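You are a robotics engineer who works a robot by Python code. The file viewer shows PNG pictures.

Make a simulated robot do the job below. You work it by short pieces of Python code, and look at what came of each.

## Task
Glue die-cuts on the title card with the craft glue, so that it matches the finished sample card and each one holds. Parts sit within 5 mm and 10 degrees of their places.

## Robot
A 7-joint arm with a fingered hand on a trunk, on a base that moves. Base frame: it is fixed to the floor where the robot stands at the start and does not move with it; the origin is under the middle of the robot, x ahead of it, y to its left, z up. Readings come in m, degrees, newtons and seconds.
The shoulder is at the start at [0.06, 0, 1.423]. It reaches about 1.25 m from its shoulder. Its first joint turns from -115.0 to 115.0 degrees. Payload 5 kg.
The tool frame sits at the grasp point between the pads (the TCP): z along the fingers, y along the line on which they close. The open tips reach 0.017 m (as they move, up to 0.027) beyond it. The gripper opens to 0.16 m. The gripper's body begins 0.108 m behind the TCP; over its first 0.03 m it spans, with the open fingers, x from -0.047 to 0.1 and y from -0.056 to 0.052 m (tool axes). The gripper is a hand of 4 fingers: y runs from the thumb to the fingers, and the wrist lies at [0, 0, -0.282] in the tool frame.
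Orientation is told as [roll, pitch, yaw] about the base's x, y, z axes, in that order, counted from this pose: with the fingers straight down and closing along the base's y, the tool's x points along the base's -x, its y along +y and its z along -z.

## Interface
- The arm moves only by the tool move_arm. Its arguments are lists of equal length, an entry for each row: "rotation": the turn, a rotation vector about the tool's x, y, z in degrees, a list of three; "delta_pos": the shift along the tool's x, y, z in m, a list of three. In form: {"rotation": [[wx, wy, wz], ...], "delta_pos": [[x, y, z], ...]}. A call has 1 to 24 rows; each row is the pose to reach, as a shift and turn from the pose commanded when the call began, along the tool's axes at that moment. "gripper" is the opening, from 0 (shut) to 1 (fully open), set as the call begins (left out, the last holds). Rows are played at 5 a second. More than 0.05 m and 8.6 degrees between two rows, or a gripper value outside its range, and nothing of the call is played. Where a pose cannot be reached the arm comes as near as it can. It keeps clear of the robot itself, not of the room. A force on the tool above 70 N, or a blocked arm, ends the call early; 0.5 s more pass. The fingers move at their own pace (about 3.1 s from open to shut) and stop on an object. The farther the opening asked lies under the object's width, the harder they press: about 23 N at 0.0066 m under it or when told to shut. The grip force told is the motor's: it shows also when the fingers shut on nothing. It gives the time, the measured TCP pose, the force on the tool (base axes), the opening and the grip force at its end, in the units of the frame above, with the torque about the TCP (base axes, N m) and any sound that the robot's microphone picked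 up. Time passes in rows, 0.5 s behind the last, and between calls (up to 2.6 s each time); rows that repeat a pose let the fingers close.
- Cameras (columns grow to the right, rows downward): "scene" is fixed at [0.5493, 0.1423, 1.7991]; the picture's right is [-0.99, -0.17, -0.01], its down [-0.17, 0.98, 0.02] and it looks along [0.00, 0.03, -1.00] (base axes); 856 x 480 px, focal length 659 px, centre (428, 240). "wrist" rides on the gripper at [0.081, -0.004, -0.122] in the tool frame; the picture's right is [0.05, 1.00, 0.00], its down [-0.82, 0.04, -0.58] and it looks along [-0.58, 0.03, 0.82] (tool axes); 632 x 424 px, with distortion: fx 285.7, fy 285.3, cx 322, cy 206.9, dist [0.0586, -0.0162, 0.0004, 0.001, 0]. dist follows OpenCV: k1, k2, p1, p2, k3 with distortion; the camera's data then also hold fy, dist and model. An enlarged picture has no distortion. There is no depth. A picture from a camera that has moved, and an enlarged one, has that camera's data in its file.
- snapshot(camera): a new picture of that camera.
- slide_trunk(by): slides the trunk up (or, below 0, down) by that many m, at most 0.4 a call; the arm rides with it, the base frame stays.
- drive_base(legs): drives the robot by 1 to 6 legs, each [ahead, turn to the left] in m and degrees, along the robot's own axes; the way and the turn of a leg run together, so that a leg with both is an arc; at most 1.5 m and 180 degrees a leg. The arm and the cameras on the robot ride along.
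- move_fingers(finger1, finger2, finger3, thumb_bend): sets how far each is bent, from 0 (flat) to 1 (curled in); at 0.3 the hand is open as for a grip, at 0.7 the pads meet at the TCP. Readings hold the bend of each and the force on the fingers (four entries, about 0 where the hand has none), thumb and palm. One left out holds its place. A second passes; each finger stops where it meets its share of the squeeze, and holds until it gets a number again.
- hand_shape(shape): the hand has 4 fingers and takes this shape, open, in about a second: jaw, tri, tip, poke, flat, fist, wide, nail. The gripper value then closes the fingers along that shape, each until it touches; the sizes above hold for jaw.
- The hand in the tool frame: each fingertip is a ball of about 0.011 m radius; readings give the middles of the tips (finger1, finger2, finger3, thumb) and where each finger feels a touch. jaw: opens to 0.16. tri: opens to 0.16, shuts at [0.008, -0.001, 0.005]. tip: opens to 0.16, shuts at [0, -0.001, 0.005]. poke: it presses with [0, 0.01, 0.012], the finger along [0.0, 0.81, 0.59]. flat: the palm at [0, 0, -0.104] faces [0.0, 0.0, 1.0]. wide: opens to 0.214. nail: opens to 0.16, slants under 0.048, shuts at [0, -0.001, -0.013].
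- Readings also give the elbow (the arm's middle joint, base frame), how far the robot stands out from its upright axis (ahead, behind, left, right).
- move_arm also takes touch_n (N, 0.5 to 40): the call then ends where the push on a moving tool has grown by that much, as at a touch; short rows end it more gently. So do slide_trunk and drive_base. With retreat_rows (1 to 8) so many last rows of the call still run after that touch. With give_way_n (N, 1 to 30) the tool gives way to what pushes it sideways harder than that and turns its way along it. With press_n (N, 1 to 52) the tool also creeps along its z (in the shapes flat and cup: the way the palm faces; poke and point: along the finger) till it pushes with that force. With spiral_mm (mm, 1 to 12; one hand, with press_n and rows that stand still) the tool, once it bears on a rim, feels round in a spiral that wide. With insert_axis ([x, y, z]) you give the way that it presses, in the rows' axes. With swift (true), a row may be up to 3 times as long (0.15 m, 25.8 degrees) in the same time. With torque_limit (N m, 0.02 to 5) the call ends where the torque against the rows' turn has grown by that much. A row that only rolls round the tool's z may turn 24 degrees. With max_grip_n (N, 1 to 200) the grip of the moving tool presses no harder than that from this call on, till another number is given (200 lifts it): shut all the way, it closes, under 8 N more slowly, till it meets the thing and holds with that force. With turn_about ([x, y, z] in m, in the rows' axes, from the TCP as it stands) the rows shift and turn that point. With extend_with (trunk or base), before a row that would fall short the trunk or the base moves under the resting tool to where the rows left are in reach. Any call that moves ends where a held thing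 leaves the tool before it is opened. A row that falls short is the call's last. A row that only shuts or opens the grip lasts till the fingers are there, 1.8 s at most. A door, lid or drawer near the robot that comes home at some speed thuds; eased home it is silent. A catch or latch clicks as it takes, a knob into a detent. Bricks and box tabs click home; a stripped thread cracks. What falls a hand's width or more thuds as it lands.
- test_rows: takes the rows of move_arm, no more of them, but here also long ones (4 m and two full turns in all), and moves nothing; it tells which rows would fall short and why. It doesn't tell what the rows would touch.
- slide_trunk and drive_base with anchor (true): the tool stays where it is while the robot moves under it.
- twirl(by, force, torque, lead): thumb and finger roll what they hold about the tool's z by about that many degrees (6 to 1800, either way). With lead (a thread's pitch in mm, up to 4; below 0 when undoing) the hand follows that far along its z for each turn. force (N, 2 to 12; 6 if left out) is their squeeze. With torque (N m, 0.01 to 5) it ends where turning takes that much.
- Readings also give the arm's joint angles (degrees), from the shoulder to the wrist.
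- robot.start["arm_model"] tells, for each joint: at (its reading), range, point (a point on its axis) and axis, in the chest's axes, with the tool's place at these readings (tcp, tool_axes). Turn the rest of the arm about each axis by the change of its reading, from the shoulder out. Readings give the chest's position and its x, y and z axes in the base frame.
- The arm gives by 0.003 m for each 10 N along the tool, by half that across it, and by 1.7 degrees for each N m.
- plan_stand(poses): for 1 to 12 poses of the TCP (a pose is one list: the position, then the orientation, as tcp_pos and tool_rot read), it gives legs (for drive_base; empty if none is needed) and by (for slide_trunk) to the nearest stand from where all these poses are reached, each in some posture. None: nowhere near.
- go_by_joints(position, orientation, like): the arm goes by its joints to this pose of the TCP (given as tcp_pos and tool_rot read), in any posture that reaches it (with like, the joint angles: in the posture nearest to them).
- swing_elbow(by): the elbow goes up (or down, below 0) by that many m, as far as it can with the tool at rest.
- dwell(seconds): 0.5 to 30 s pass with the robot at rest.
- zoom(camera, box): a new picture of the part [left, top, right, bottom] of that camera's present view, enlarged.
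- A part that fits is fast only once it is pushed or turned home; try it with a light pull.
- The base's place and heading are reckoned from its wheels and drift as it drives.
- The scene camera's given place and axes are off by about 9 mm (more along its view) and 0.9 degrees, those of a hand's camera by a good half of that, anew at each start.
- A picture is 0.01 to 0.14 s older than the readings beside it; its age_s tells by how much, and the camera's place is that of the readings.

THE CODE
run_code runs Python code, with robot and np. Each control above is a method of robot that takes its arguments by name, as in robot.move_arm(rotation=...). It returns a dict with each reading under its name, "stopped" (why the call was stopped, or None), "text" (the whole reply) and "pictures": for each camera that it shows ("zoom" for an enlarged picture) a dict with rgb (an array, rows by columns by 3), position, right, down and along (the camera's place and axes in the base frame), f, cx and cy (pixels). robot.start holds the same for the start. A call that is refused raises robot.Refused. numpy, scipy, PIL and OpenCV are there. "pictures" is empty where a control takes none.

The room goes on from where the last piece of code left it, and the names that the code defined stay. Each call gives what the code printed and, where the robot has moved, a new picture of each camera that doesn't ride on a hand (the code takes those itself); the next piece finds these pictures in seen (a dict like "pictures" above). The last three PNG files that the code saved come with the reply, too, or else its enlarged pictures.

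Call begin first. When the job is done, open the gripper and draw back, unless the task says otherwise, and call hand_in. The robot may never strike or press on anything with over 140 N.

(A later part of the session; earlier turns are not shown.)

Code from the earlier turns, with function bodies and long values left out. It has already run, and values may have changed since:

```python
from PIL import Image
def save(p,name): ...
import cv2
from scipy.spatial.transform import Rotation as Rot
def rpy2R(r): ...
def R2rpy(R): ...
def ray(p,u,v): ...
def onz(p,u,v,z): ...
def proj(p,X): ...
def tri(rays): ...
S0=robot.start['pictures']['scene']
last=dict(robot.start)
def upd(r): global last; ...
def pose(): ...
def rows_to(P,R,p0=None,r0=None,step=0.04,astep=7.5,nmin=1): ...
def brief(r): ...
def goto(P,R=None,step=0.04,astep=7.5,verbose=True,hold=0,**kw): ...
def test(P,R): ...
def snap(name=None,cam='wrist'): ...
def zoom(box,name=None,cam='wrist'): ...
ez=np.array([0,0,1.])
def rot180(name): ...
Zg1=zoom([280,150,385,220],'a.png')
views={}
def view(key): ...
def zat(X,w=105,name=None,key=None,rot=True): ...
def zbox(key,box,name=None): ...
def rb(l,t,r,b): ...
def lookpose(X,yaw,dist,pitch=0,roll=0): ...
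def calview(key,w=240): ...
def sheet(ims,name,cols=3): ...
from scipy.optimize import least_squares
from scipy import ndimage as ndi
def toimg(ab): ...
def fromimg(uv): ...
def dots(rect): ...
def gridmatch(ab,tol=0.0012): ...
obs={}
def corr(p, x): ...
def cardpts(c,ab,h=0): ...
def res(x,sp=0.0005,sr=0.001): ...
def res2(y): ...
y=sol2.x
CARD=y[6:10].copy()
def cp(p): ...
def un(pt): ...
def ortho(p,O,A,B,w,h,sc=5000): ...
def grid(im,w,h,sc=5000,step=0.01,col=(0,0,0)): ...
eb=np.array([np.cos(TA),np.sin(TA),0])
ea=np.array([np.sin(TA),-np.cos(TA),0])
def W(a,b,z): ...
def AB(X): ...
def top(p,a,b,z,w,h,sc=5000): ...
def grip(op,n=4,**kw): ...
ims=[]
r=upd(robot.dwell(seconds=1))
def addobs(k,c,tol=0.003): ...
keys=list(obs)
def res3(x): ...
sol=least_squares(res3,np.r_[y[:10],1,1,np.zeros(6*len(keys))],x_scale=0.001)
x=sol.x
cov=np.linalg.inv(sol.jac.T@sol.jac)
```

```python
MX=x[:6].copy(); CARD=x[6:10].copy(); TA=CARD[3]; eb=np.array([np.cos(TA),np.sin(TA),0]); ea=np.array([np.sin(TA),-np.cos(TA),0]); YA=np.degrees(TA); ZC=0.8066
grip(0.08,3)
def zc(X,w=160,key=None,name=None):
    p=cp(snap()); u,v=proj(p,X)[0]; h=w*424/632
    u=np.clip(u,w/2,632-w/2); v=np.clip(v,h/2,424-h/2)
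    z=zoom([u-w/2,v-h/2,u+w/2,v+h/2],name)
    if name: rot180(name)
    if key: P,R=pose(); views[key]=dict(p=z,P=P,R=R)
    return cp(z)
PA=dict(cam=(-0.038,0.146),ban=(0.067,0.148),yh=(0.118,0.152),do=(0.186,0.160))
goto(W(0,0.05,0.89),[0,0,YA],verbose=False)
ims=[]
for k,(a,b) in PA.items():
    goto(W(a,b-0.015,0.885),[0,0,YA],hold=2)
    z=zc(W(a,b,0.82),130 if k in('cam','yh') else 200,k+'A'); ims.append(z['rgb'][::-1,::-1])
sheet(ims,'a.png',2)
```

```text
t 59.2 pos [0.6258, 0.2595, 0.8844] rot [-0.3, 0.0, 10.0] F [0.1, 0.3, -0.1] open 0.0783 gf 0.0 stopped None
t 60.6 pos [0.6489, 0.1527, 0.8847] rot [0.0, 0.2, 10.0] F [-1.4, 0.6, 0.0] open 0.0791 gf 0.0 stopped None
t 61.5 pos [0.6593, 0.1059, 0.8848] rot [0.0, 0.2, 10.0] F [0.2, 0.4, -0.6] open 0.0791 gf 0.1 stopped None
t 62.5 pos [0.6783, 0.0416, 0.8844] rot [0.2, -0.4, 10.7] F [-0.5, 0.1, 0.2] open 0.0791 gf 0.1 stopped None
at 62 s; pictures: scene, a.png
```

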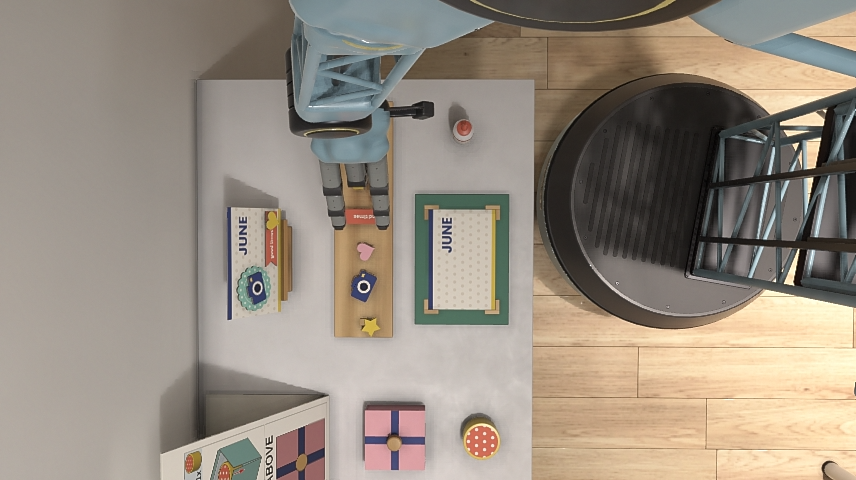

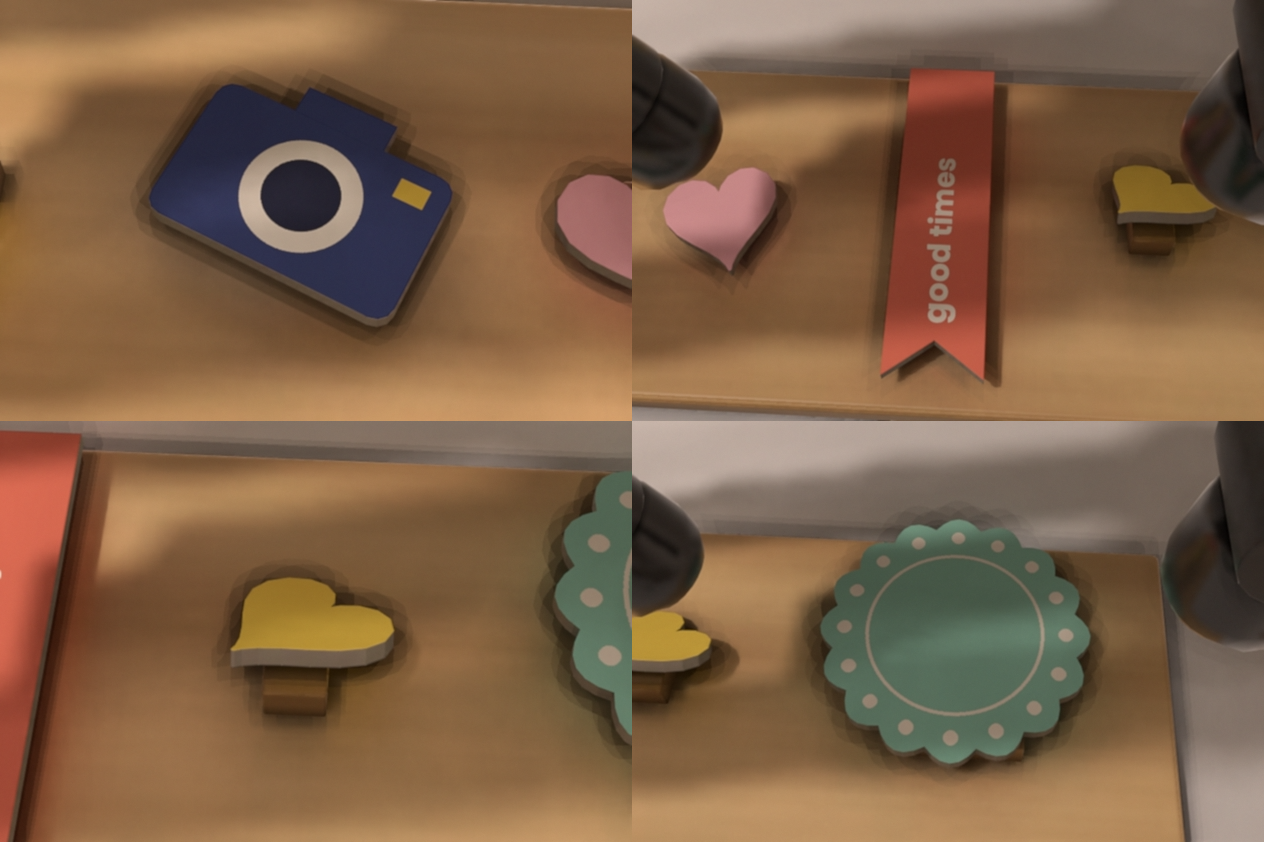

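```python
def un2(u,v,col,row): return (631-(u-632*col),420-(v-421*row))
# heart tip, notch (top face) in three views
hv=[('yhA',un2(231,650,0,1),un2(332,604,0,1)),('yh3',un((330,124)),un((415,245))),('yh2',un((150,124)),un((261,90)))]
for j,n in ((1,'tip'),(2,'notch')):
    X,e=tri([ray(cp(views[h[0]]['p']),*h[j]) for h in hv]); print(n,AB(X).round(4),np.round(e,4))
X,e=tri([ray(cp(views['yhA']['p']),*un2(264,712,0,1)),ray(cp(views['yh2']['p']),*un((185,206))),]); print('blk',AB(X).round(4),np.round(e,4))
X,e=tri([ray(cp(views['yhA']['p']),*un2(326,715,0,1)),ray(cp(views['yh2']['p']),*un((254,207))),ray(cp(views['yh3']['p']),*un((302,268)))]); print('blk bottom near right',AB(X).round(4),np.round(e,4))
X,e=tri([ray(cp(views['yhA']['p']),*un2(328,694,0,1)),ray(cp(views['yh2']['p']),*un((255,178))),ray(cp(views['yh3']['p']),*un((303,238)))]); print('blk top near right',AB(X).round(4),np.round(e,4))
ZT=0.818
ims=[]
for k,ks in dict(cam=['camA','t3a'],ban=['banA','t3b'],do=['doA','do3']).items():
    for kk in ks: ims.append(grid(top(cp(views[kk]['p']),*PA[k],ZT,0.1,0.1,5000),.1,.1))
sheet(ims[0::2]+ims[1::2],'a.png',3)
```

```text
tip [0.106  0.1471 0.8243] [0.001  0.0005 0.0006]
notch [0.1206 0.1598 0.816 ] [0.0007 0.0005 0.0006]
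blk [0.1111 0.141  0.8141] [0.0004 0.0004]
blk bottom near right [0.1204 0.1443 0.8087] [0.0009 0.0006 0.0006]
blk top near right [0.1207 0.144  0.8168] [0.0008 0.0005 0.0004]
at 62 s; pictures: a.png
```

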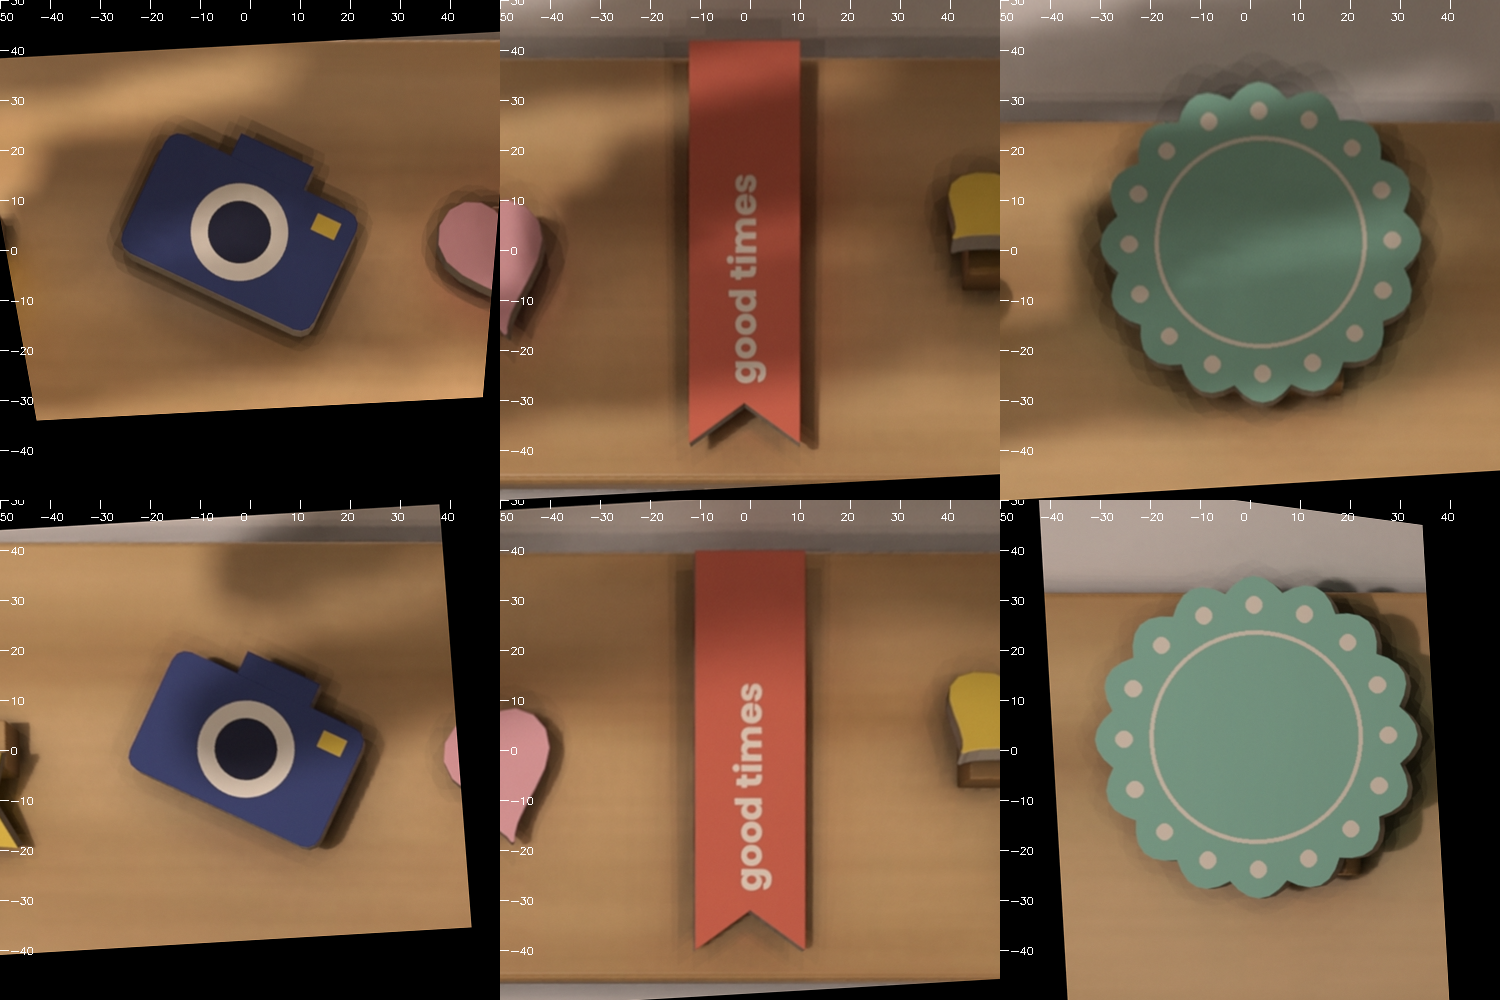

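```python
rays=[ray(cp(Zg1),*un((319,26))),ray(cp(views['v2']['p']),631-429,423-377),ray(S0,465,127)]
X,e=tri(rays[:2]); print(X,e); 
goto(W(0.186,0.145,0.99),[0,0,YA],verbose=False)
goto([0.52,-0.13,0.99],[0,0,YA+90],hold=2)
g2=zc([0.535,0.005,0.85],130,'g2','a.png')
goto([0.535,-0.10,0.95],rpy2R([0,0,YA+90])@Rot.from_euler('y',-35,degrees=True).as_matrix(),hold=2)
g3=zc([0.535,0.005,0.855],220,'g3','b.png'); snap('c.png'); print(last['joint angles'])
```

```text
[0.53395023 0.00897081 0.90702201] [np.float64(1.8378181579039937e-05), np.float64(1.8378181579139788e-05)]
t 66.6 pos [0.5185, -0.1282, 0.9895] rot [0.0, 0.2, 100.0] F [0.1, -0.5, 0.3] open 0.0791 gf 0.0 stopped None
t 68.9 pos [0.5365, -0.1034, 0.9509] rot [0.1, -35.4, 100.3] F [-0.1, 0.4, 0.4] open 0.0791 gf 0.0 stopped None
[77.8, 92.4, 63.8, 111.2, -63.7, 56.1, -172.9]
at 69 s; pictures: scene, a.png, b.png, c.png
```

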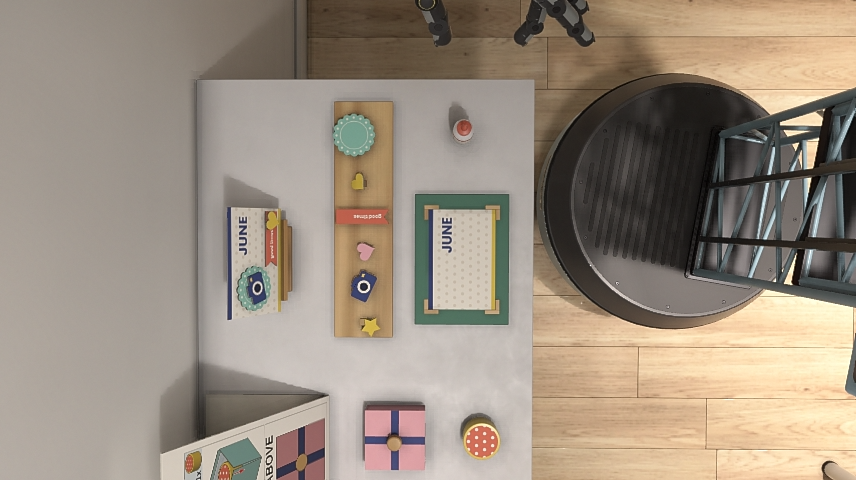

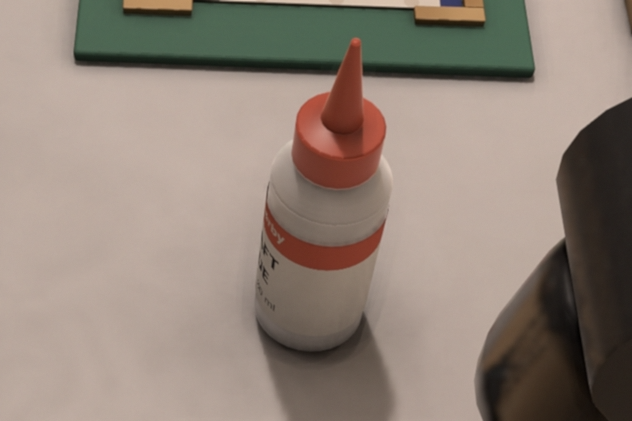

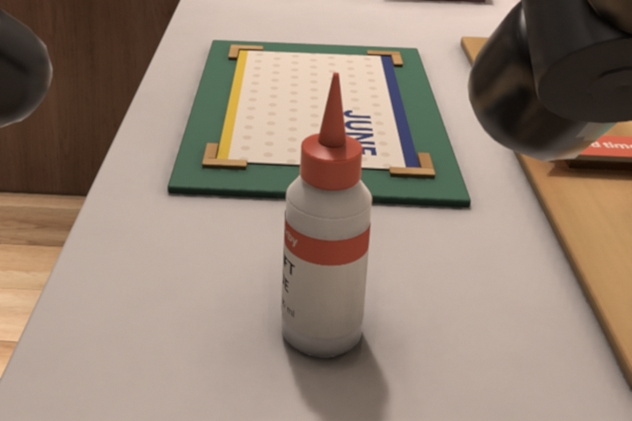

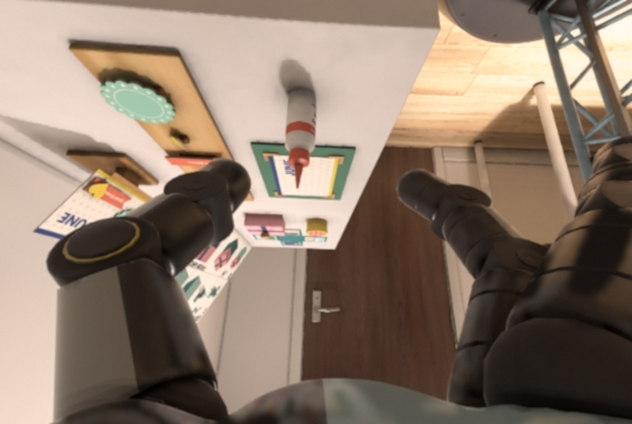

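```python
X,e=tri([ray(cp(Zg1),*un((319,26))),ray(g2,*un((356,39))),ray(g3,*un((336,73)))]); print(X,e,AB(X)); BT=X.copy()
im=ortho(g3,[X[0],X[1],0.85],eb,ez,0.08,0.13,6000); Image.fromarray(grid(im,.08,.13,6000)).save('a.png')
for pt in [(169,186),(470,202)]: print(AB(onz(g3,*un(pt),0.805)))
p=cp(snap())
for pt in [(440,27),(100,8)]: print('edge',AB(onz(p,*pt,0.802)))
```

```text
[0.53695013 0.00992053 0.90421139] [np.float64(0.0008259686796592772), np.float64(0.00034799575514893316), np.float64(0.0011615852689763598)] [ 1.90694765e-01 -3.72751913e-04  9.04211393e-01]
[ 0.09945372 -0.06972136  0.805     ]
[0.10090799 0.07204161 0.805     ]
edge [ 0.27671968 -0.10695553  0.802     ]
edge [0.27307678 0.14860812 0.802     ]
at 69 s; pictures: a.png
```

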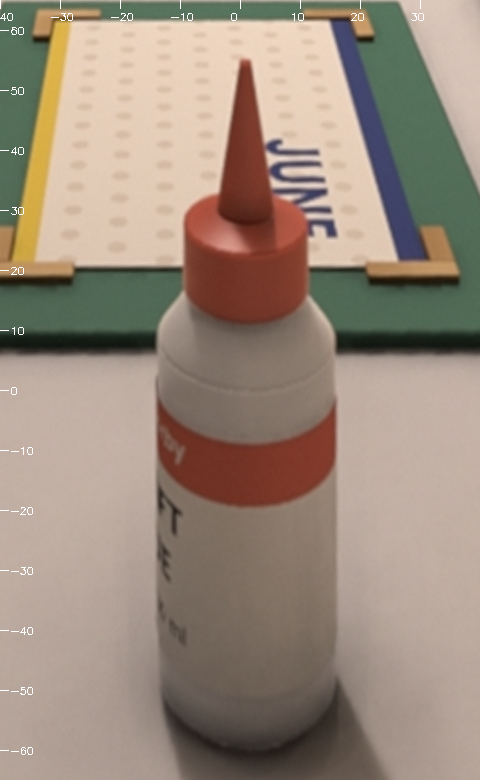

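```python
r=upd(robot.hand_shape(shape='tri'))
for op in [0.06,0.03]:
    r=grip(op,5); print(op,r['opening'],r['fingertips'],r['bend'],r['finger_force'])
snap('a.png')
def Rside(psi,theta,inv=False):
    # tool z heading psi, theta below horizontal; tool x down (inv: up)
    p,t=np.radians([psi,theta]); z=np.array([np.cos(p)*np.cos(t),np.sin(p)*np.cos(t),-np.sin(t)])
    xd=np.array([-np.cos(p)*np.sin(t),-np.sin(p)*np.sin(t),-np.cos(t)])
    if inv: xd=-xd
    return np.stack([xd,np.cross(z,xd),z],1)
for psi in [100,90,80]:
    print(psi,test(W(0.195,0,0.851),Rside(psi,0)))
print(last['text'])
```

```text
0.06 0.0597 [[0.0298, 0.0401, 0.0067], [0.0, 0.0399, 0.006], [-0.0298, 0.1208, -0.0108], [0.0007, -0.0421, 0.0038]] [0.55, 0.55, 0.04, 0.55] 0.0
0.03 0.0298 [[0.0298, 0.0261, 0.0062], [-0.0002, 0.0253, 0.0064], [-0.0298, 0.1253, -0.0152], [0.0, -0.0283, 0.0034]] [0.62, 0.63, 0.02, 0.62] 0.1
100 would fall short: row 1, 2, 3, 4 (row 1: the arm would meet the robot's body; short by 0.017 m and 6.0 degrees; another posture of the arm reaches the last pose; with extend_with the robot looks for a place from which the rows are in reach)
fingertips at the last pose, as now bent (base frame): [[0.511, 0.009, 0.82], [0.512, 0.009, 0.85], [0.417, -0.028, 0.88], [0.565, 0.016, 0.85]]
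90 would fall short: row 1, 2, 3, 4 (row 1: the arm would meet the robot's body; short by 0.014 m and 5.0 degrees; another posture of the arm reaches the last pose; with extend_with the robot looks for a place from which the rows are in reach)
fingertips at the last pose, as now bent (base frame): [[0.512, 0.013, 0.82], [0.513, 0.013, 0.85], [0.413, -0.007, 0.88], [0.566, 0.011, 0.85]]
80 would fall short: row 1, 2, 3, 4 (row 1: the arm would meet the robot's body; short by 0.011 m and 4.0 degrees; another posture of the arm reaches the last pose; with extend_with the robot looks for a place from which the rows are in reach)
fingertips at the last pose, as now bent (base frame): [[0.513, 0.018, 0.82], [0.514, 0.018, 0.85], [0.412, 0.015, 0.88], [0.566, 0.006, 0.85]]
t: 75.2
tcp_pos: [0.5362, -0.1034, 0.9512]
tool_rot: [0.1, -35.4, 100.3]
wrist_force: [0.4, 0.6, -0.3]
mean force: [-0.04, 0.08, -0.03]
torque: [0.02, 0.03, 0.03]
opening: 0.0298
finger_force: 0.1
shape: tri
bend: [0.62, 0.63, 0.02, 0.62]
finger forces: [0.1, 0.0, 0.0, 0.0, 0.1, 0.1]
fingertips: [[0.0298, 0.0261, 0.0062], [-0.0002, 0.0253, 0.0064], [-0.0298, 0.1253, -0.0152], [0.0, -0.0283, 0.0034]]
joint angles: [77.8, 92.3, 63.7, 111.2, -63.7, 56.0, -172.9]
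elbow: [0.203, -0.481, 1.3724]
joints allow a turn about the tool's z of: [360.0, 0.0]
trunk travel left (down, up): [-0.767, 0.223]
robot x, y, heading: [0.001, -0.0023, -0.0]
stands out: [0.628, 0.31, 0.35, 0.562]
chest position: [-0.0005, 0.0003, 1.4124]
chest axes: [[1.0, 0.0, -0.0001], [0.0, 1.0, 0.0002], [0.0001, -0.0002, 1.0]]
at 75 s; pictures: scene, a.png
```

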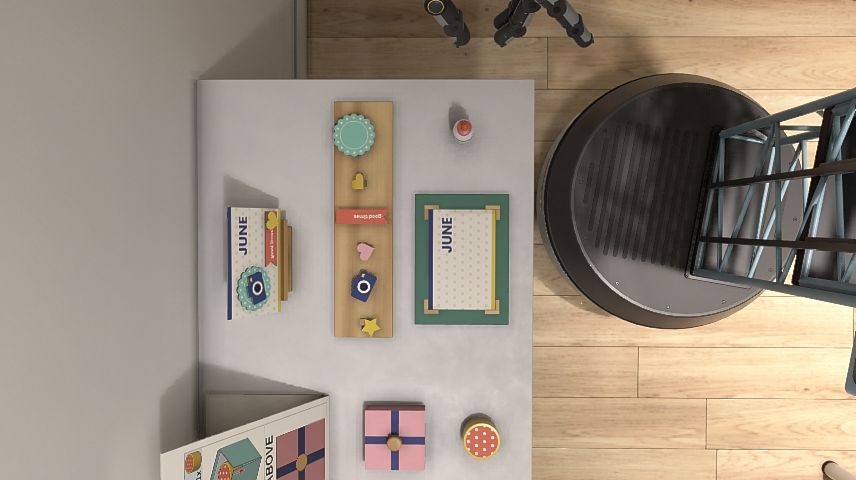

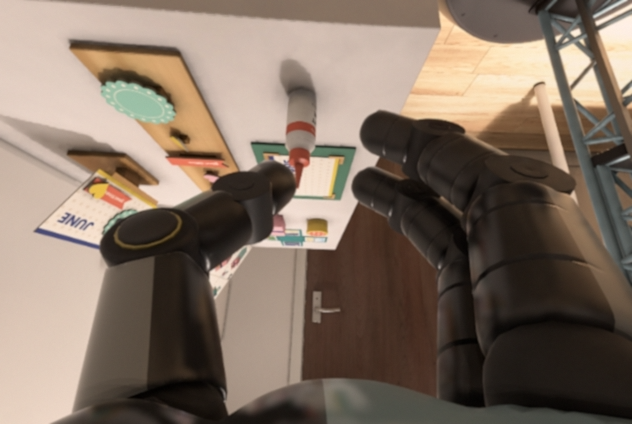

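```python
AM=robot.start['arm_model']; Q0=np.array(AM['at']); PT=np.array(AM['point']); AX=np.array(AM['axis']); AX/=np.linalg.norm(AX,axis=1)[:,None]; RG=np.array(AM['range'])
def fk(q,zc=1.4228,full=False):
    R=np.eye(3); t=np.zeros(3); pts=[]
    for i in range(7):
        pts.append(R@PT[i]+t+[0,0,zc])
        Ri=Rot.from_rotvec(AX[i]*np.radians(q[i]-Q0[i])).as_matrix()
        t=t+R@(PT[i]-Ri@PT[i]); R=R@Ri
    P=R@np.array(AM['tcp'])+t+[0,0,zc]; RR=R@np.array(AM['tool_axes']).T
    return (P,RR,pts) if full else (P,RR)
print(fk(last['joint angles'],last['chest position'][2])[0],last['tcp_pos'])
def ik(P,R,q0,zc,w=1e-3,qn=None):
    qn=np.array(q0 if qn is None else qn,float)
    def f(q):
        p,r=fk(q,zc); return np.r_[(p-P)*10,Rot.from_matrix(r@R.T).as_rotvec(),w*np.radians(q-qn)]
    s=least_squares(f,np.clip(q0,RG[:,0]+.1,RG[:,1]-.1),bounds=(RG[:,0],RG[:,1])); return s.x,np.abs(s.fun[:6]).max()
for zc_ in [1.42,1.25,1.1]:
  for psi in [100,80]:
    out=[]
    for j3 in [-20,0,20,40]:
        q,e=ik(W(0.195,0,0.843),Rside(psi,10),[30,70,j3,115,-60,80,-120],zc_); 
        print(zc_,psi,q.round(0),round(e,4),fk(q,zc_,True)[2][3].round(2))
```

```text
[ 0.53569523 -0.10275885  0.95143785] [0.5362, -0.1034, 0.9512]
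1.42 100 [  85.  155.   98.   85.  -81.  102. -172.] 0.1942 [ 0.12 -0.21  0.97]
1.42 100 [  85.  155.   98.   85.  -81.  102. -172.] 0.1942 [ 0.12 -0.21  0.97]
1.42 100 [  85.  155.   98.   85.  -81.  102. -172.] 0.1942 [ 0.12 -0.21  0.97]
1.42 100 [  85.  155.   98.   85.  -81.  102. -172.] 0.1942 [ 0.12 -0.21  0.97]
1.42 80 [ 110.  155.   76.   96.  -81.   84. -172.] 0.1352 [ 0.03 -0.2   0.96]
1.42 80 [ 110.  155.   76.   96.  -81.   84. -172.] 0.1352 [ 0.03 -0.2   0.96]
1.42 80 [ 110.  155.   76.   96.  -81.   84. -172.] 0.1352 [ 0.03 -0.2   0.96]
1.42 80 [ 110.  155.   76.   96.  -81.   84. -172.] 0.1352 [ 0.03 -0.2   0.96]
1.25 100 [  86.  142.   92.   99.  -61.   94. -172.] 0.0 [ 0.13 -0.3   0.86]
1.25 100 [  86.  142.   92.   99.  -61.   94. -172.] 0.0 [ 0.13 -0.3   0.86]
1.25 100 [  86.  142.   92.   99.  -61.   94. -172.] 0.0 [ 0.13 -0.3   0.86]
1.25 100 [  86.  142.   92.   99.  -61.   94. -172.] 0.0 [ 0.13 -0.3   0.86]
1.25 80 [ 101.  134.   74.  110.  -58.   67. -172.] 0.0 [ 0.04 -0.35  0.9 ]
1.25 80 [ 101.  134.   74.  110.  -58.   67. -172.] 0.0 [ 0.04 -0.35  0.9 ]
1.25 80 [ 101.  134.   74.  110.  -58.   67. -172.] 0.0 [ 0.04 -0.35  0.9 ]
1.25 80 [ 101.  134.   74.  110.  -58.   67. -172.] 0.0 [ 0.04 -0.35  0.9 ]
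1.1 100 [  83.  117.   86.  109.  -39.   75. -172.] 0.0 [ 0.16 -0.44  0.87]
1.1 100 [  83.  117.   86.  109.  -39.   75. -172.] 0.0 [ 0.16 -0.44  0.87]
1.1 100 [  83.  117.   86.  109.  -39.   75. -172.] 0.0 [ 0.16 -0.44  0.87]
1.1 100 [  83.  117.   86.  109.  -39.   75. -172.] 0.0 [ 0.16 -0.43  0.87]
1.1 80 [  94.  111.   76.  121.  -38.   51. -172.] 0.0 [ 0.07 -0.46  0.91]
1.1 80 [  94.  112.   77.  121.  -39.   51. -171.] 0.0 [ 0.07 -0.46  0.91]
1.1 80 [  95.  114.   78.  121.  -41.   53. -169.] 0.0 [ 0.07 -0.45  0.89]
1.1 80 [  95.  116.   79.  121.  -44.   54. -167.] 0.0 [ 0.06 -0.45  0.87]
at 75 s; pictures: none, as the robot has not moved
```

```python
for zc_ in [1.42,1.3,1.2]:
  for psi in [100,80]:
    for q0 in ([25,75,0,110,90,-85,-90],[25,75,0,110,-90,85,90]):
        q,e=ik(W(0.195,0,0.843),Rside(psi,10),q0,zc_)
        q2,e2=ik(W(0.03,0,0.88),Rside(psi,25,True),q*[1,1,1,1,1,1,-1],zc_)
        print(zc_,psi,q.round(0),round(e,4),fk(q,zc_,True)[2][3].round(2),'|',q2.round(0),round(e2,4))
```

```text
1.42 100 [ 66. 113.  50.  80. 164. -69. -40.] 0.0 [ 0.27 -0.4   1.2 ] | [ 56. 101.  46. 105. 164. -34. 149.] 0.0
1.42 100 [ 61. 107.  43.  80.  -4.  67. 132.] 0.0 [ 0.31 -0.4   1.24] | [ 39.  88.  30. 105.  32.  37. -70.] 0.0
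1.42 80 [ 81. 116.  49.  92. 164. -51. -38.] 0.0 [ 0.16 -0.43  1.18] | [ 66. 105.  45. 115. 164. -13. 151.] 0.0
1.42 80 [ 77. 112.  45.  92.  -6.  50. 135.] 0.0 [ 0.19 -0.43  1.21] | [ 57.  98.  38. 115.  40.  16. -79.] 0.0
1.3 100 [ 71. 104.  55.  94. 164. -65. -31.] 0.0 [ 0.25 -0.44  1.15] | [ 58.  92.  52. 116. 164. -32. 158.] 0.0
1.3 100 [ 63.  95.  43.  94.   3.  64. 133.] 0.0 [ 0.31 -0.43  1.23] | [ 39.  74.  31. 116.  39.  38. -70.] 0.0
1.3 80 [ 84. 107.  53. 106. 164. -46. -29.] 0.0 [ 0.14 -0.46  1.13] | [ 66.  94.  50. 126. 164. -10. 161.] 0.0
1.3 80 [ 79. 101.  48. 106.  -1.  45. 138.] 0.0 [ 0.19 -0.47  1.18] | [ 58.  86.  43. 126.  49.  14. -80.] 0.0
1.2 100 [ 75.  99.  61. 103. 164. -64. -23.] 0.0 [ 0.22 -0.46  1.1 ] | [ 62.  85.  60. 122. 164. -34. 166.] 0.0
1.2 100 [ 63.  84.  44. 103.  10.  63. 133.] 0.0 [ 0.31 -0.43  1.22] | [ 40.  62.  33. 122.  43.  42. -67.] 0.0
1.2 80 [ 87. 101.  59. 115. 164. -44. -21.] 0.0 [ 0.13 -0.48  1.08] | [ 68.  86.  58. 133. 164. -10. 171.] 0.0
1.2 80 [ 80.  92.  52. 115.   4.  43. 141.] 0.0 [ 0.18 -0.48  1.16] | [ 59.  74.  48. 134.  57.  17. -78.] 0.0
at 75 s; pictures: none, as the robot has not moved
```

```python
def roll(deg,step=20,**kw):
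    n=int(np.ceil(abs(deg)/step))
    r=upd(robot.move_arm(rotation=[[0,0,deg*(i+1)/n] for i in range(n)],delta_pos=[[0,0,0]]*n,**kw)); brief(r); print(r['joint angles']); return r
goto([0.535,-0.10,1.10],None)
roll(90); roll(90)
print(test([0.55,0.12,1.2],Rside(100,0,True)))
goto([0.55,0.12,1.2],Rside(100,0,True),hold=2); print(last['joint angles'])
def sz(X,w=143,name=None):
    p=robot.start['pictures']['scene']; u,v=proj(p,X)[0]; h=w*480/856
    return zoom([u-w/2,v-h/2,u+w/2,v+h/2],name,cam='scene')
prof={}
upd(robot.hand_shape(shape='nail'))
for sh,op in [('nail',0.064),('nail',0.056),('nail',0.045),('nail',0.022),('tip',0.062),('tip',0.022)]:
    if last['shape']!=sh: upd(robot.hand_shape(shape=sh))
    r=grip(op,5); print(sh,op,r['opening'],r['fingertips'][1],r['fingertips'][3])
    z=sz(pose()[0],143); P,R=pose()
    prof[(sh,op)]=(z,P,R,r['fingertips'])
sheet([grid(ortho(z,P,R[:,1],-R[:,2],0.12,0.07,6000),.12,.07,6000) for z,P,R,_ in prof.values()],'a.png',2)
```

```text
t 76.5 pos [0.5345, -0.0979, 1.0995] rot [0.0, -35.1, 100.1] F [0.1, -0.2, -0.5] open 0.0299 gf 0.0 stopped None
t 78.0 pos [0.5333, -0.0971, 1.0986] rot [35.0, 0.1, 9.9] F [0.0, -1.0, -0.8] open 0.0299 gf 0.0 stopped None
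[72.9, 65.0, 59.4, 117.9, -32.8, 46.9, -96.2]
t 79.6 pos [0.533, -0.0983, 1.1005] rot [0.0, 35.4, -80.0] F [0.2, -0.4, 0.0] open 0.0299 gf 0.1 stopped None
[59.5, 51.7, 39.8, 117.7, -3.5, 41.0, -33.0]
every row is in reach
fingertips at the last pose, as now bent (base frame): [[0.575, 0.131, 1.228], [0.574, 0.131, 1.198], [0.677, 0.128, 1.168], [0.523, 0.12, 1.198]]
t 81.9 pos [0.5521, 0.1187, 1.1977] rot [-4.0, 89.6, -84.0] F [0.5, 0.0, 0.4] open 0.0299 gf 0.0 stopped None
[62.5, 82.4, 57.2, 113.2, 18.4, 56.9, -40.3]
nail 0.064 0.0635 [-0.0001, 0.0418, 0.0005] [-0.0005, -0.0453, -0.002]
nail 0.056 0.0559 [-0.0004, 0.0377, -0.0061] [-0.0004, -0.0409, -0.0081]
nail 0.045 0.043 [0.0001, 0.0326, -0.0124] [-0.0002, -0.0352, -0.0139]
nail 0.022 0.0217 [-0.0001, 0.0207, -0.0125] [0.0004, -0.0243, -0.0144]
tip 0.062 0.0619 [0.0003, 0.0407, 0.0057] [-0.0001, -0.0436, 0.0045]
tip 0.022 0.0212 [0.0003, 0.021, 0.0061] [0.0, -0.0236, 0.0045]
at 98 s; pictures: scene, a.png
```

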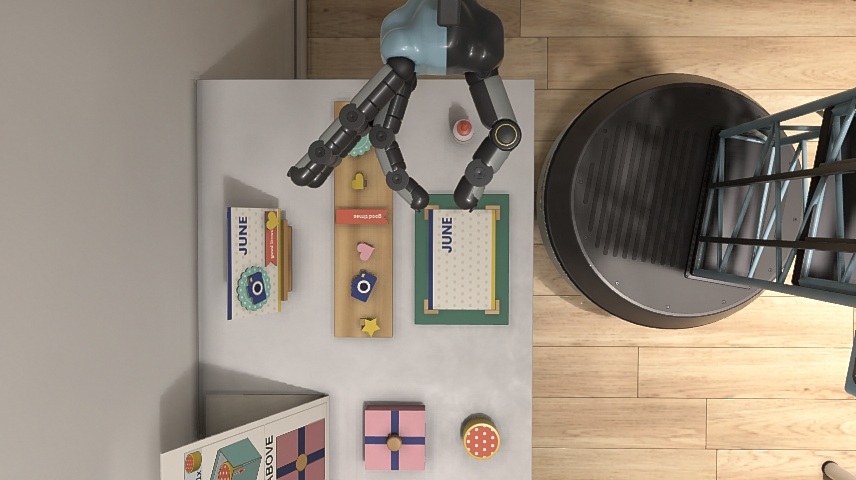

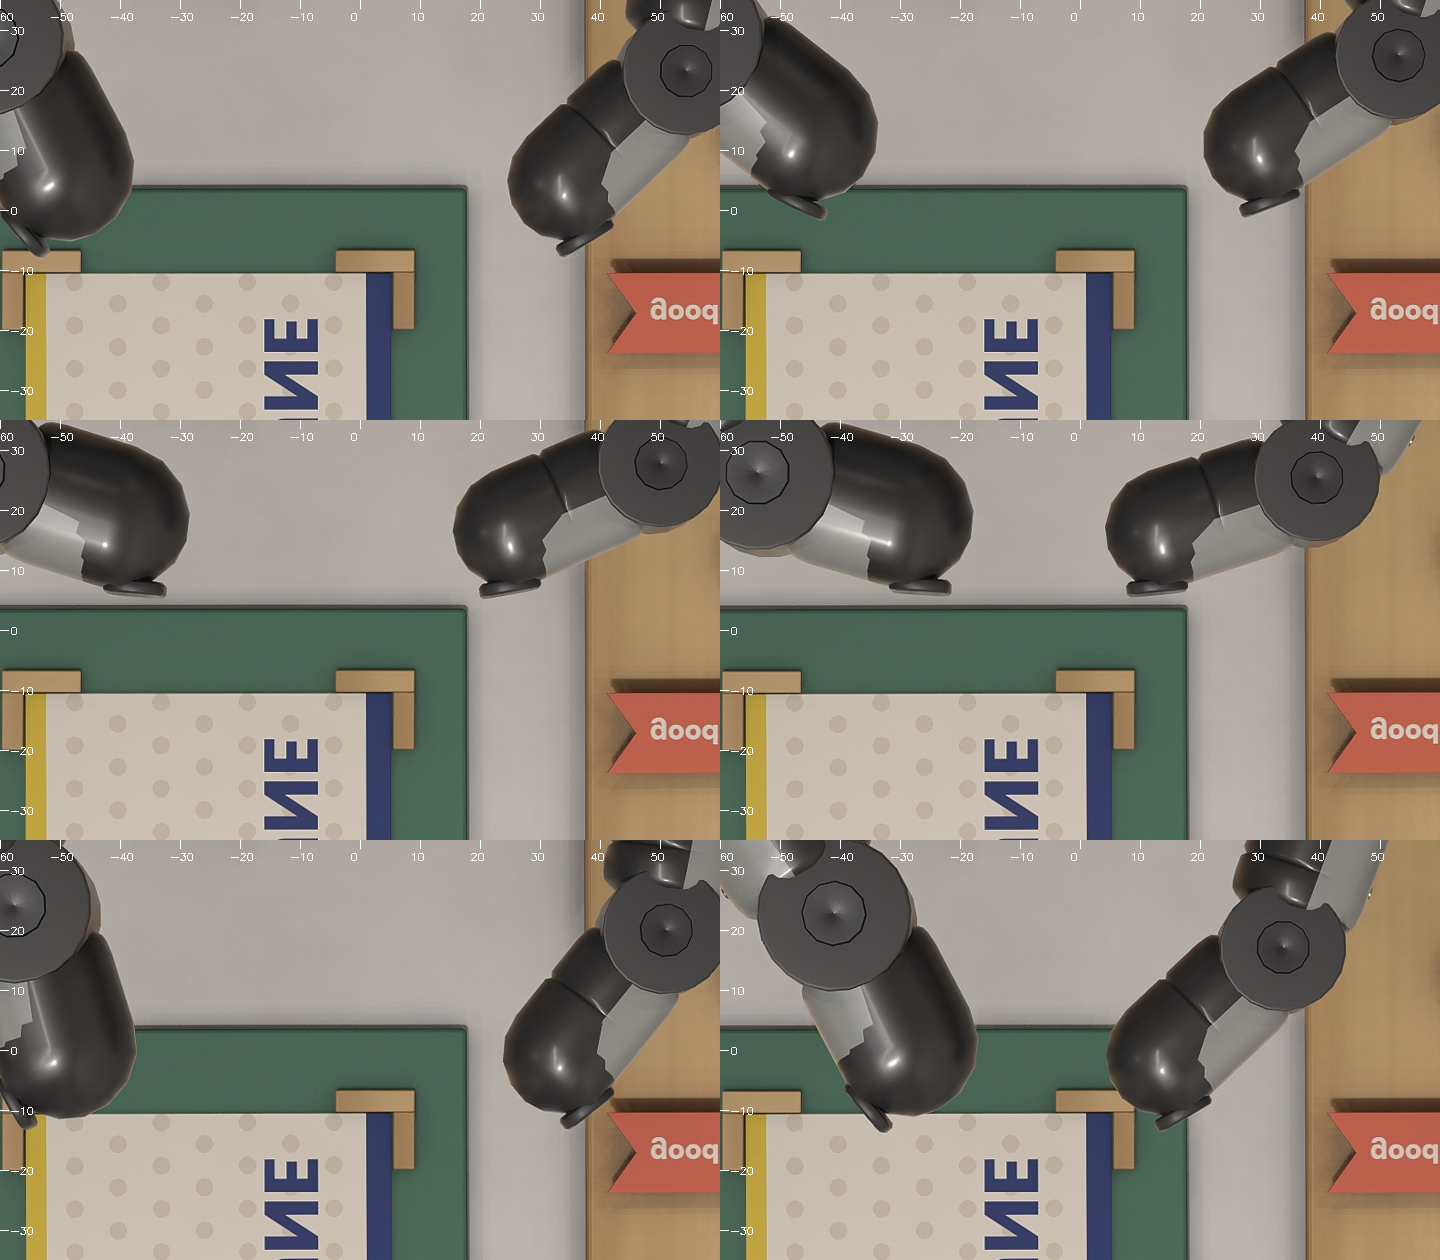

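```python
upd(robot.hand_shape(shape='nail')); grip(0.01,3)
for f in [3,5,8]:
    r=grip(0,8,max_grip_n=f); print(f,r['t'],r['opening'],r['finger_force'],r['fingertips'],r['finger forces'])
upd(robot.hand_shape(shape='tip')); grip(0.045,4)
goto([0.58,0.08,1.05],[0,0,-80],verbose=False); roll(-90)
goto(W(0.119,0.145,0.88),[0,0,YA],hold=2); print(last['joint angles'],last['elbow'])
z=zc(W(0.119,0.152,0.818),130,'yhB','a.png')
```

```text
3 105.4 0.0 2.9 [[0.0296, 0.1109, -0.0042], [-0.0001, 0.0082, -0.0125], [-0.0292, 0.1112, -0.0038], [-0.0002, -0.0107, -0.0137]] [0.0, 0.0, 0.0, 0.0, 0.0, 0.0]
5 107.1 0.0 5.0 [[0.0295, 0.1002, 0.0015], [-0.0001, 0.0082, -0.0125], [-0.0298, 0.1009, 0.0023], [-0.0002, -0.0107, -0.0137]] [0.1, 0.0, 0.1, 0.1, 0.1, 0.0]
8 108.8 0.0 8.0 [[0.0307, 0.0945, 0.0042], [-0.0001, 0.0082, -0.0125], [-0.0299, 0.0933, 0.0039], [-0.0002, -0.0107, -0.0137]] [0.0, 0.1, 0.1, 0.0, 0.1, 0.1]
t 117.9 pos [0.5785, 0.0829, 1.0496] rot [-0.1, 0.1, 10.4] F [-0.2, 0.1, -0.2] open 0.0455 gf 0.2 stopped None
[15.7, 45.0, 29.3, 123.4, -54.1, 25.4, -43.4]
t 119.7 pos [0.6693, 0.1056, 0.88] rot [0.5, 0.0, 10.1] F [-0.4, -0.1, -0.2] open 0.0455 gf 0.1 stopped None
[8.4, 66.4, 22.5, 102.7, -59.1, 23.6, -42.2] [0.5344, -0.0535, 1.5745]
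at 120 s; pictures: scene, a.png
```

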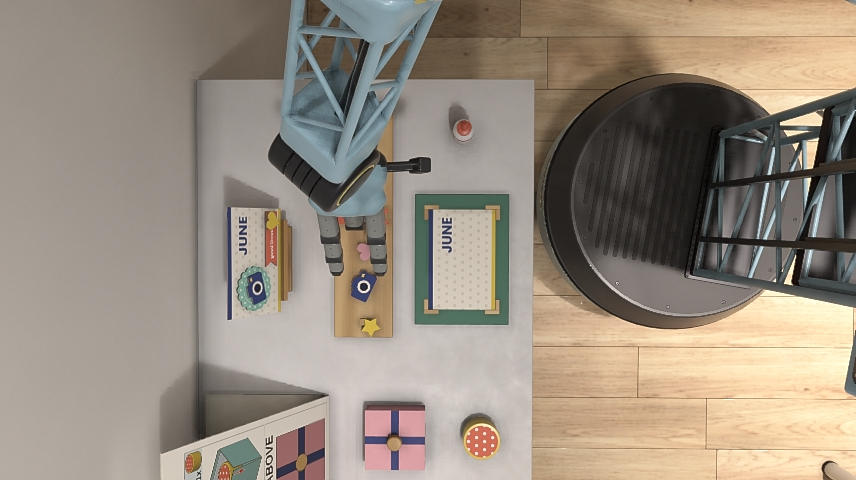

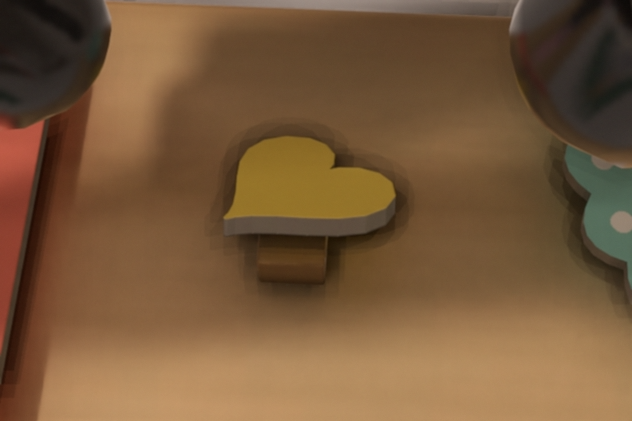

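```python
def rel(d=(0,0,0),dyaw=0,n=None,step=0.02,hold=0,verbose=True,**kw):
    # d in base axes; dyaw about base z
    P,R=pose(); dl=R.T@np.array(d,float); w=R.T@np.array([0,0,dyaw],float)
    if n is None: n=max(1,int(np.ceil(np.linalg.norm(dl)/step-1e-9)),int(np.ceil(abs(dyaw)/7.5)))
    ro=[(w*(i+1)/n).tolist() for i in range(n)]; dp=[(dl*(i+1)/n).tolist() for i in range(n)]
    r=upd(robot.move_arm(rotation=ro+[ro[-1]]*hold,delta_pos=dp+[dp[-1]]*hold,**kw))
    if verbose: brief(r)
    return r
def mark(im,pts,w,h,sc,col=(255,0,0)):
    im=im.copy()
    for (a,b) in pts: cv2.drawMarker(im,(int(round((a+w/2)*sc)),int(round((h/2-b)*sc))),col,cv2.MARKER_CROSS,12,1)
    return im
def doily_fit(p,a,b,z,show=None):
    sc=6000; im=top(p,a,b,z,0.1,0.1,sc); f=im.astype(float)
    rg=f[...,0]/np.maximum(f[...,1],1)
    green=ndi.binary_opening(rg<0.9,iterations=2)
    lab,n=ndi.label((rg>0.97)&(f.mean(2)>50)); pts=[]
    for i in range(1,n+1):
        m=lab==i; A=m.sum()
        if 180<A<520:
            ys,xs=np.nonzero(m); ring=ndi.binary_dilation(m,iterations=7)&~ndi.binary_dilation(m,iterations=4)
            if green[ring].mean()>0.85 and abs(np.ptp(xs)-np.ptp(ys))<5: pts.append((xs.mean()/sc-0.05,0.05-ys.mean()/sc))
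    pts=np.array(pts)
    s=least_squares(lambda c:np.linalg.norm(pts-c[:2],axis=1)-c[2],[0,0,0.026],loss='soft_l1',f_scale=0.0003).x
    ang=np.degrees(np.angle(np.exp(16j*np.arctan2(pts[:,1]-s[1],pts[:,0]-s[0])).mean()))/16
    if show: Image.fromarray(mark(grid(im,.1,.1,sc),list(pts)+[s[:2]],.1,.1,sc)).save(show)
    return np.array([a+s[0],b+s[1]]),ang,s[2],len(pts)
for k in ['doA','do3']: print(k,doily_fit(cp(views[k]['p']),0.1875,0.162,0.8195))
print('sample',)
YD=YA-90+11.25+0.8
goto(W(0.1875,0.162,0.90),[0,0,YD],gripper=0.074/0.16,verbose=False)
goto(W(0.1875,0.162,0.855),[0,0,YD],hold=2)
z=zc(W(0.1875,0.162,0.82),260,'doB','a.png'); print(doily_fit(z,0.1875,0.162,0.8195,'b.png'),AB(pose()[0]))
```

```text
doA (array([0.18806994, 0.1608785 ]), np.float64(0.8584944789811869), np.float64(0.02605823838596558), 16)
do3 (array([0.18780491, 0.16245886]), np.float64(0.9294669017868044), np.float64(0.026263823018494177), 16)
sample
t 123.3 pos [0.6964, 0.0412, 0.8564] rot [-0.2, -0.3, -68.0] F [0.6, -0.1, -0.6] open 0.073 gf 0.1 stopped None
(array([0.18814054, 0.1626834 ]), np.float64(0.913876052187863), np.float64(0.026316801782489428), 16) [0.18787353 0.16209173 0.8564    ]
at 123 s; pictures: scene, a.png, b.png
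```

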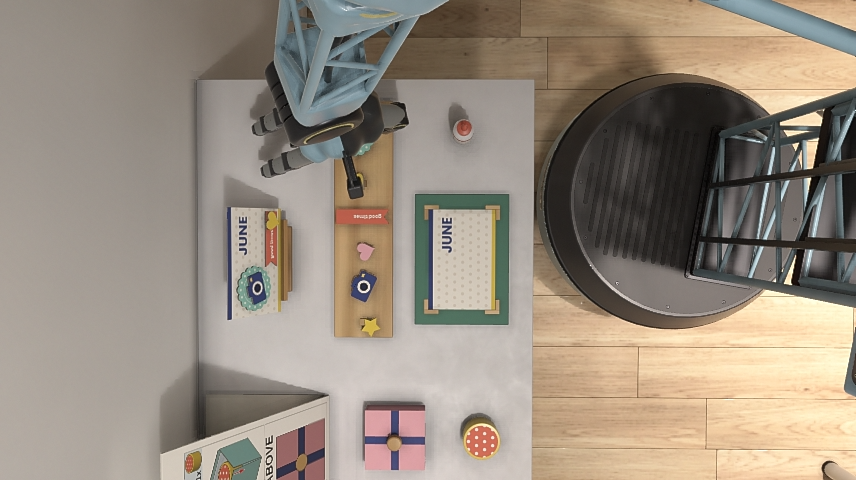

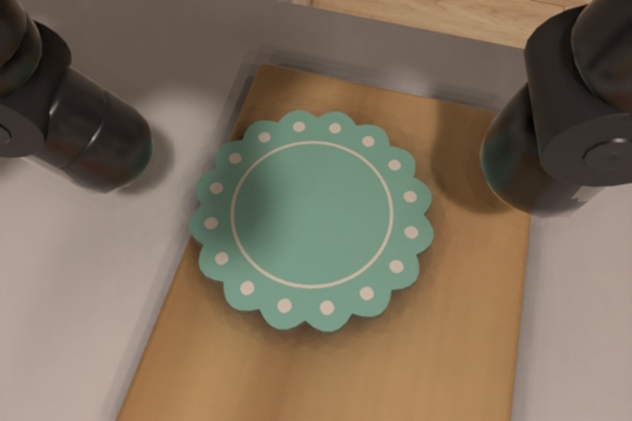

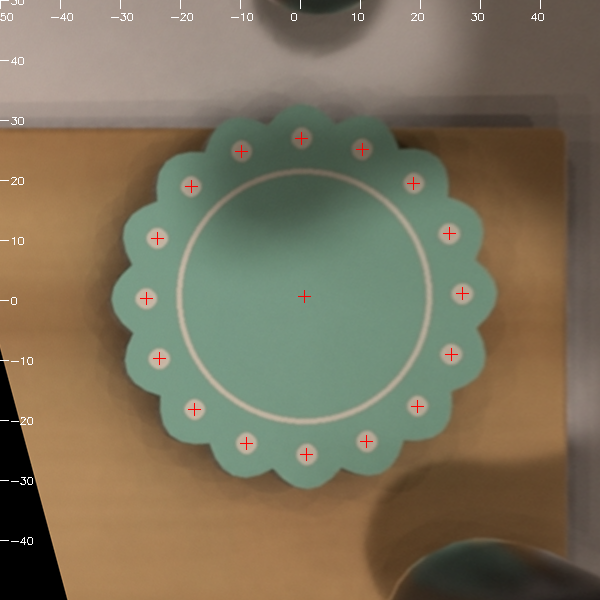

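```python
rel((0,0,-0.020),n=3)
r=rel((0,0,-0.014),n=10,touch_n=1.5); print(r.get('touch'),r['finger forces'])
r=rel((0,0,0.0025),n=1,hold=1)
z=zc(W(0.1875,0.162,0.82),300,None,'a.png'); print(doily_fit(z,0.1875,0.162,0.8195),AB(pose()[0]))
```

```text
t 124.2 pos [0.6959, 0.0423, 0.8357] rot [-0.1, -0.2, -68.0] F [-0.4, -0.5, -0.4] open 0.073 gf 0.1 stopped None
t 126.6 pos [0.697, 0.0419, 0.8255] rot [-0.2, -0.3, -68.0] F [-0.2, -0.3, 0.5] open 0.073 gf 0.1 stopped stopped in row 9: the force on the tool changed by as much as was asked; the commanded pose now lies on the row's line, as far along as the tool got
[None, None, None, [0.0051, -0.0562, 0.0179]] [0.1, 0.0, 0.0, 0.0, 0.8, 0.0]
t 127.2 pos [0.6967, 0.0409, 0.8276] rot [-0.1, -0.3, -68.0] F [-1.0, 0.2, -0.9] open 0.0737 gf 0.0 stopped None
(array([0.18803751, 0.16109378]), np.float64(0.9311856983191298), np.float64(0.026042420654738233), 16) [0.18822151 0.16233445 0.8276    ]
at 127 s; pictures: scene, a.png
```

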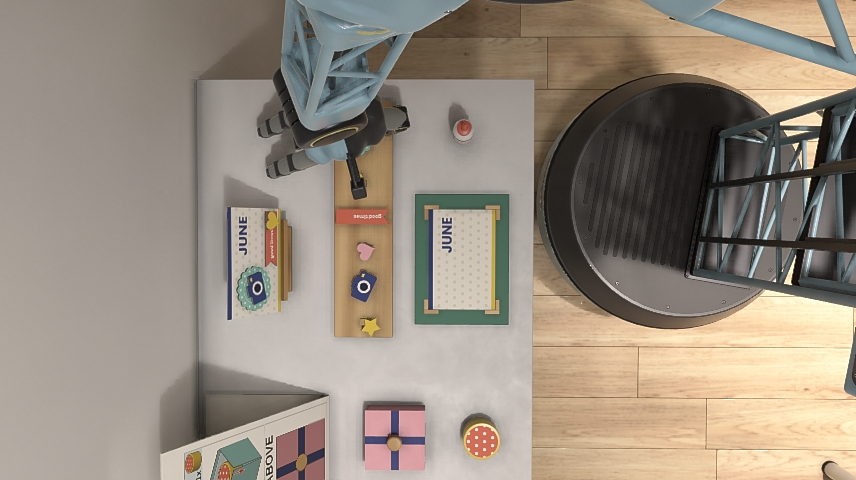

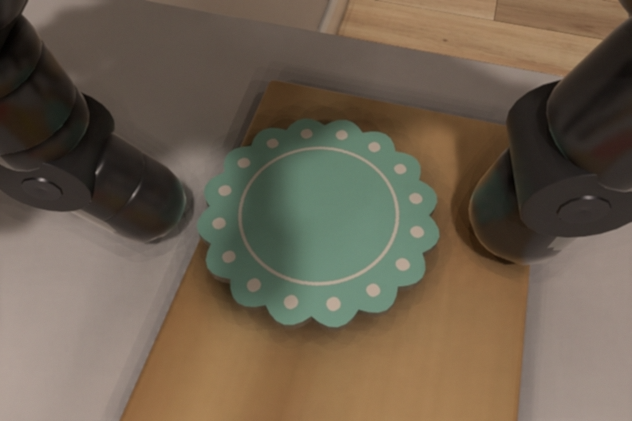

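```python
def toolcam(p):
    # picture with camera pose expressed in the tool frame (nominal mount + correction)
    q=dict(p); q['position']=np.array([0.0814,-0.0039,-0.1228]); q['right']=np.array([0.0521,0.9987,0.]); q['down']=np.array([-0.8156,0.0426,-0.577]); q['along']=np.array([-0.5763,0.0301,0.8167])
    return corr(q,MX)
def balls(p,name):
    q=toolcam(p); im=p['rgb'].copy()
    for i,rad in ((1,0.0102),(3,0.012)):
        c=np.array(last['fingertips'][i]); d=c-q['position']; d/=np.linalg.norm(d); u=np.cross(d,[1,0,0]); u/=np.linalg.norm(u); v=np.cross(d,u)
        t=np.linspace(0,2*np.pi,40); pts=proj(q,c+rad*(np.outer(np.cos(t),u)+np.outer(np.sin(t),v)))
        cv2.polylines(im,[pts.round().astype(np.int32)],True,(255,255,0),1)
    Image.fromarray(im[::-1,::-1]).save(name)
balls(z,'a.png'); print(last['fingertips'],last['finger forces'])
print([ (views[k]['R'].T@(views[k]['p']['position']-views[k]['P'])).round(4) for k in ['doB']])
print(np.mean([v['R'].T@(v['p']['position']-v['P']) for v in views.values()],0))
```

```text
[[0.03, 0.1249, -0.0152], [0.0, 0.0473, 0.0058], [-0.0307, 0.1242, -0.0142], [0.0014, -0.0499, 0.0043]] [0.0, 0.0, 0.1, 0.0, 0.0, 0.1]
[array([ 0.0819, -0.0046, -0.1226])]
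[ 0.08177465 -0.00431647 -0.12187673]
at 127 s; pictures: a.png
```

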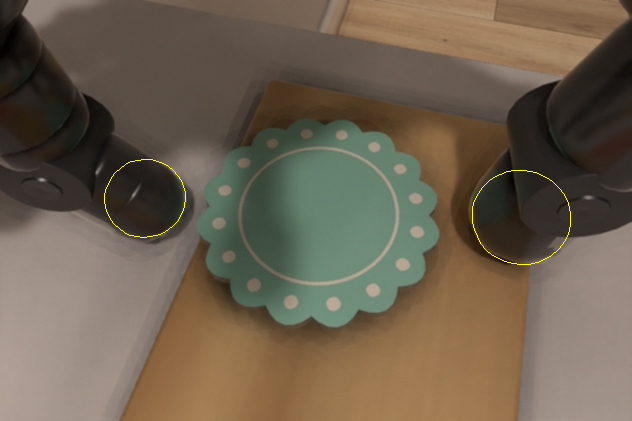

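```python
def toolcam(p):
    q=dict(p); q['position']=np.array([0.0814,-0.0042,-0.1220]); q['right']=np.array([0.0521,0.9987,0.]); q['down']=np.array([-0.8156,0.0426,-0.577]); q['along']=np.array([-0.5763,0.0301,0.8167])
    return corr(q,MX)
def withpose(p,P,R):
    q=toolcam(p); q['position']=P+R@q['position']
    for k in ('right','down','along'): q[k]=R@q[k]
    return q
def doily_tool(z,zt=None):
    # doily centre in tool frame; height from the known dot radius
    Rn=rpy2R([0,0,YA]); P=W(0,0,1.0); q=withpose(z,P,Rn); h=0.01 if zt is None else zt
    for it in range(1 if zt else 3):
        c,ang,rad,n=doily_fit(q,0,0,1.0-h)
        if zt is None: h=(h+0.126)*0.02624/rad-0.126
    return (Rn.T@(W(c[0],c[1],1.0-h)-P)).round(4),round(ang,2),round(rad,5),n
print(doily_tool(z),doily_tool(z,0.0095))
```

```text
(array([-0.0004,  0.0014,  0.0095]), np.float64(-10.99), np.float64(0.02624), 16) (array([-0.0003,  0.0014,  0.0095]), np.float64(-11.0), np.float64(0.02624), 16)
at 127 s; pictures: none, as the robot has not moved
```

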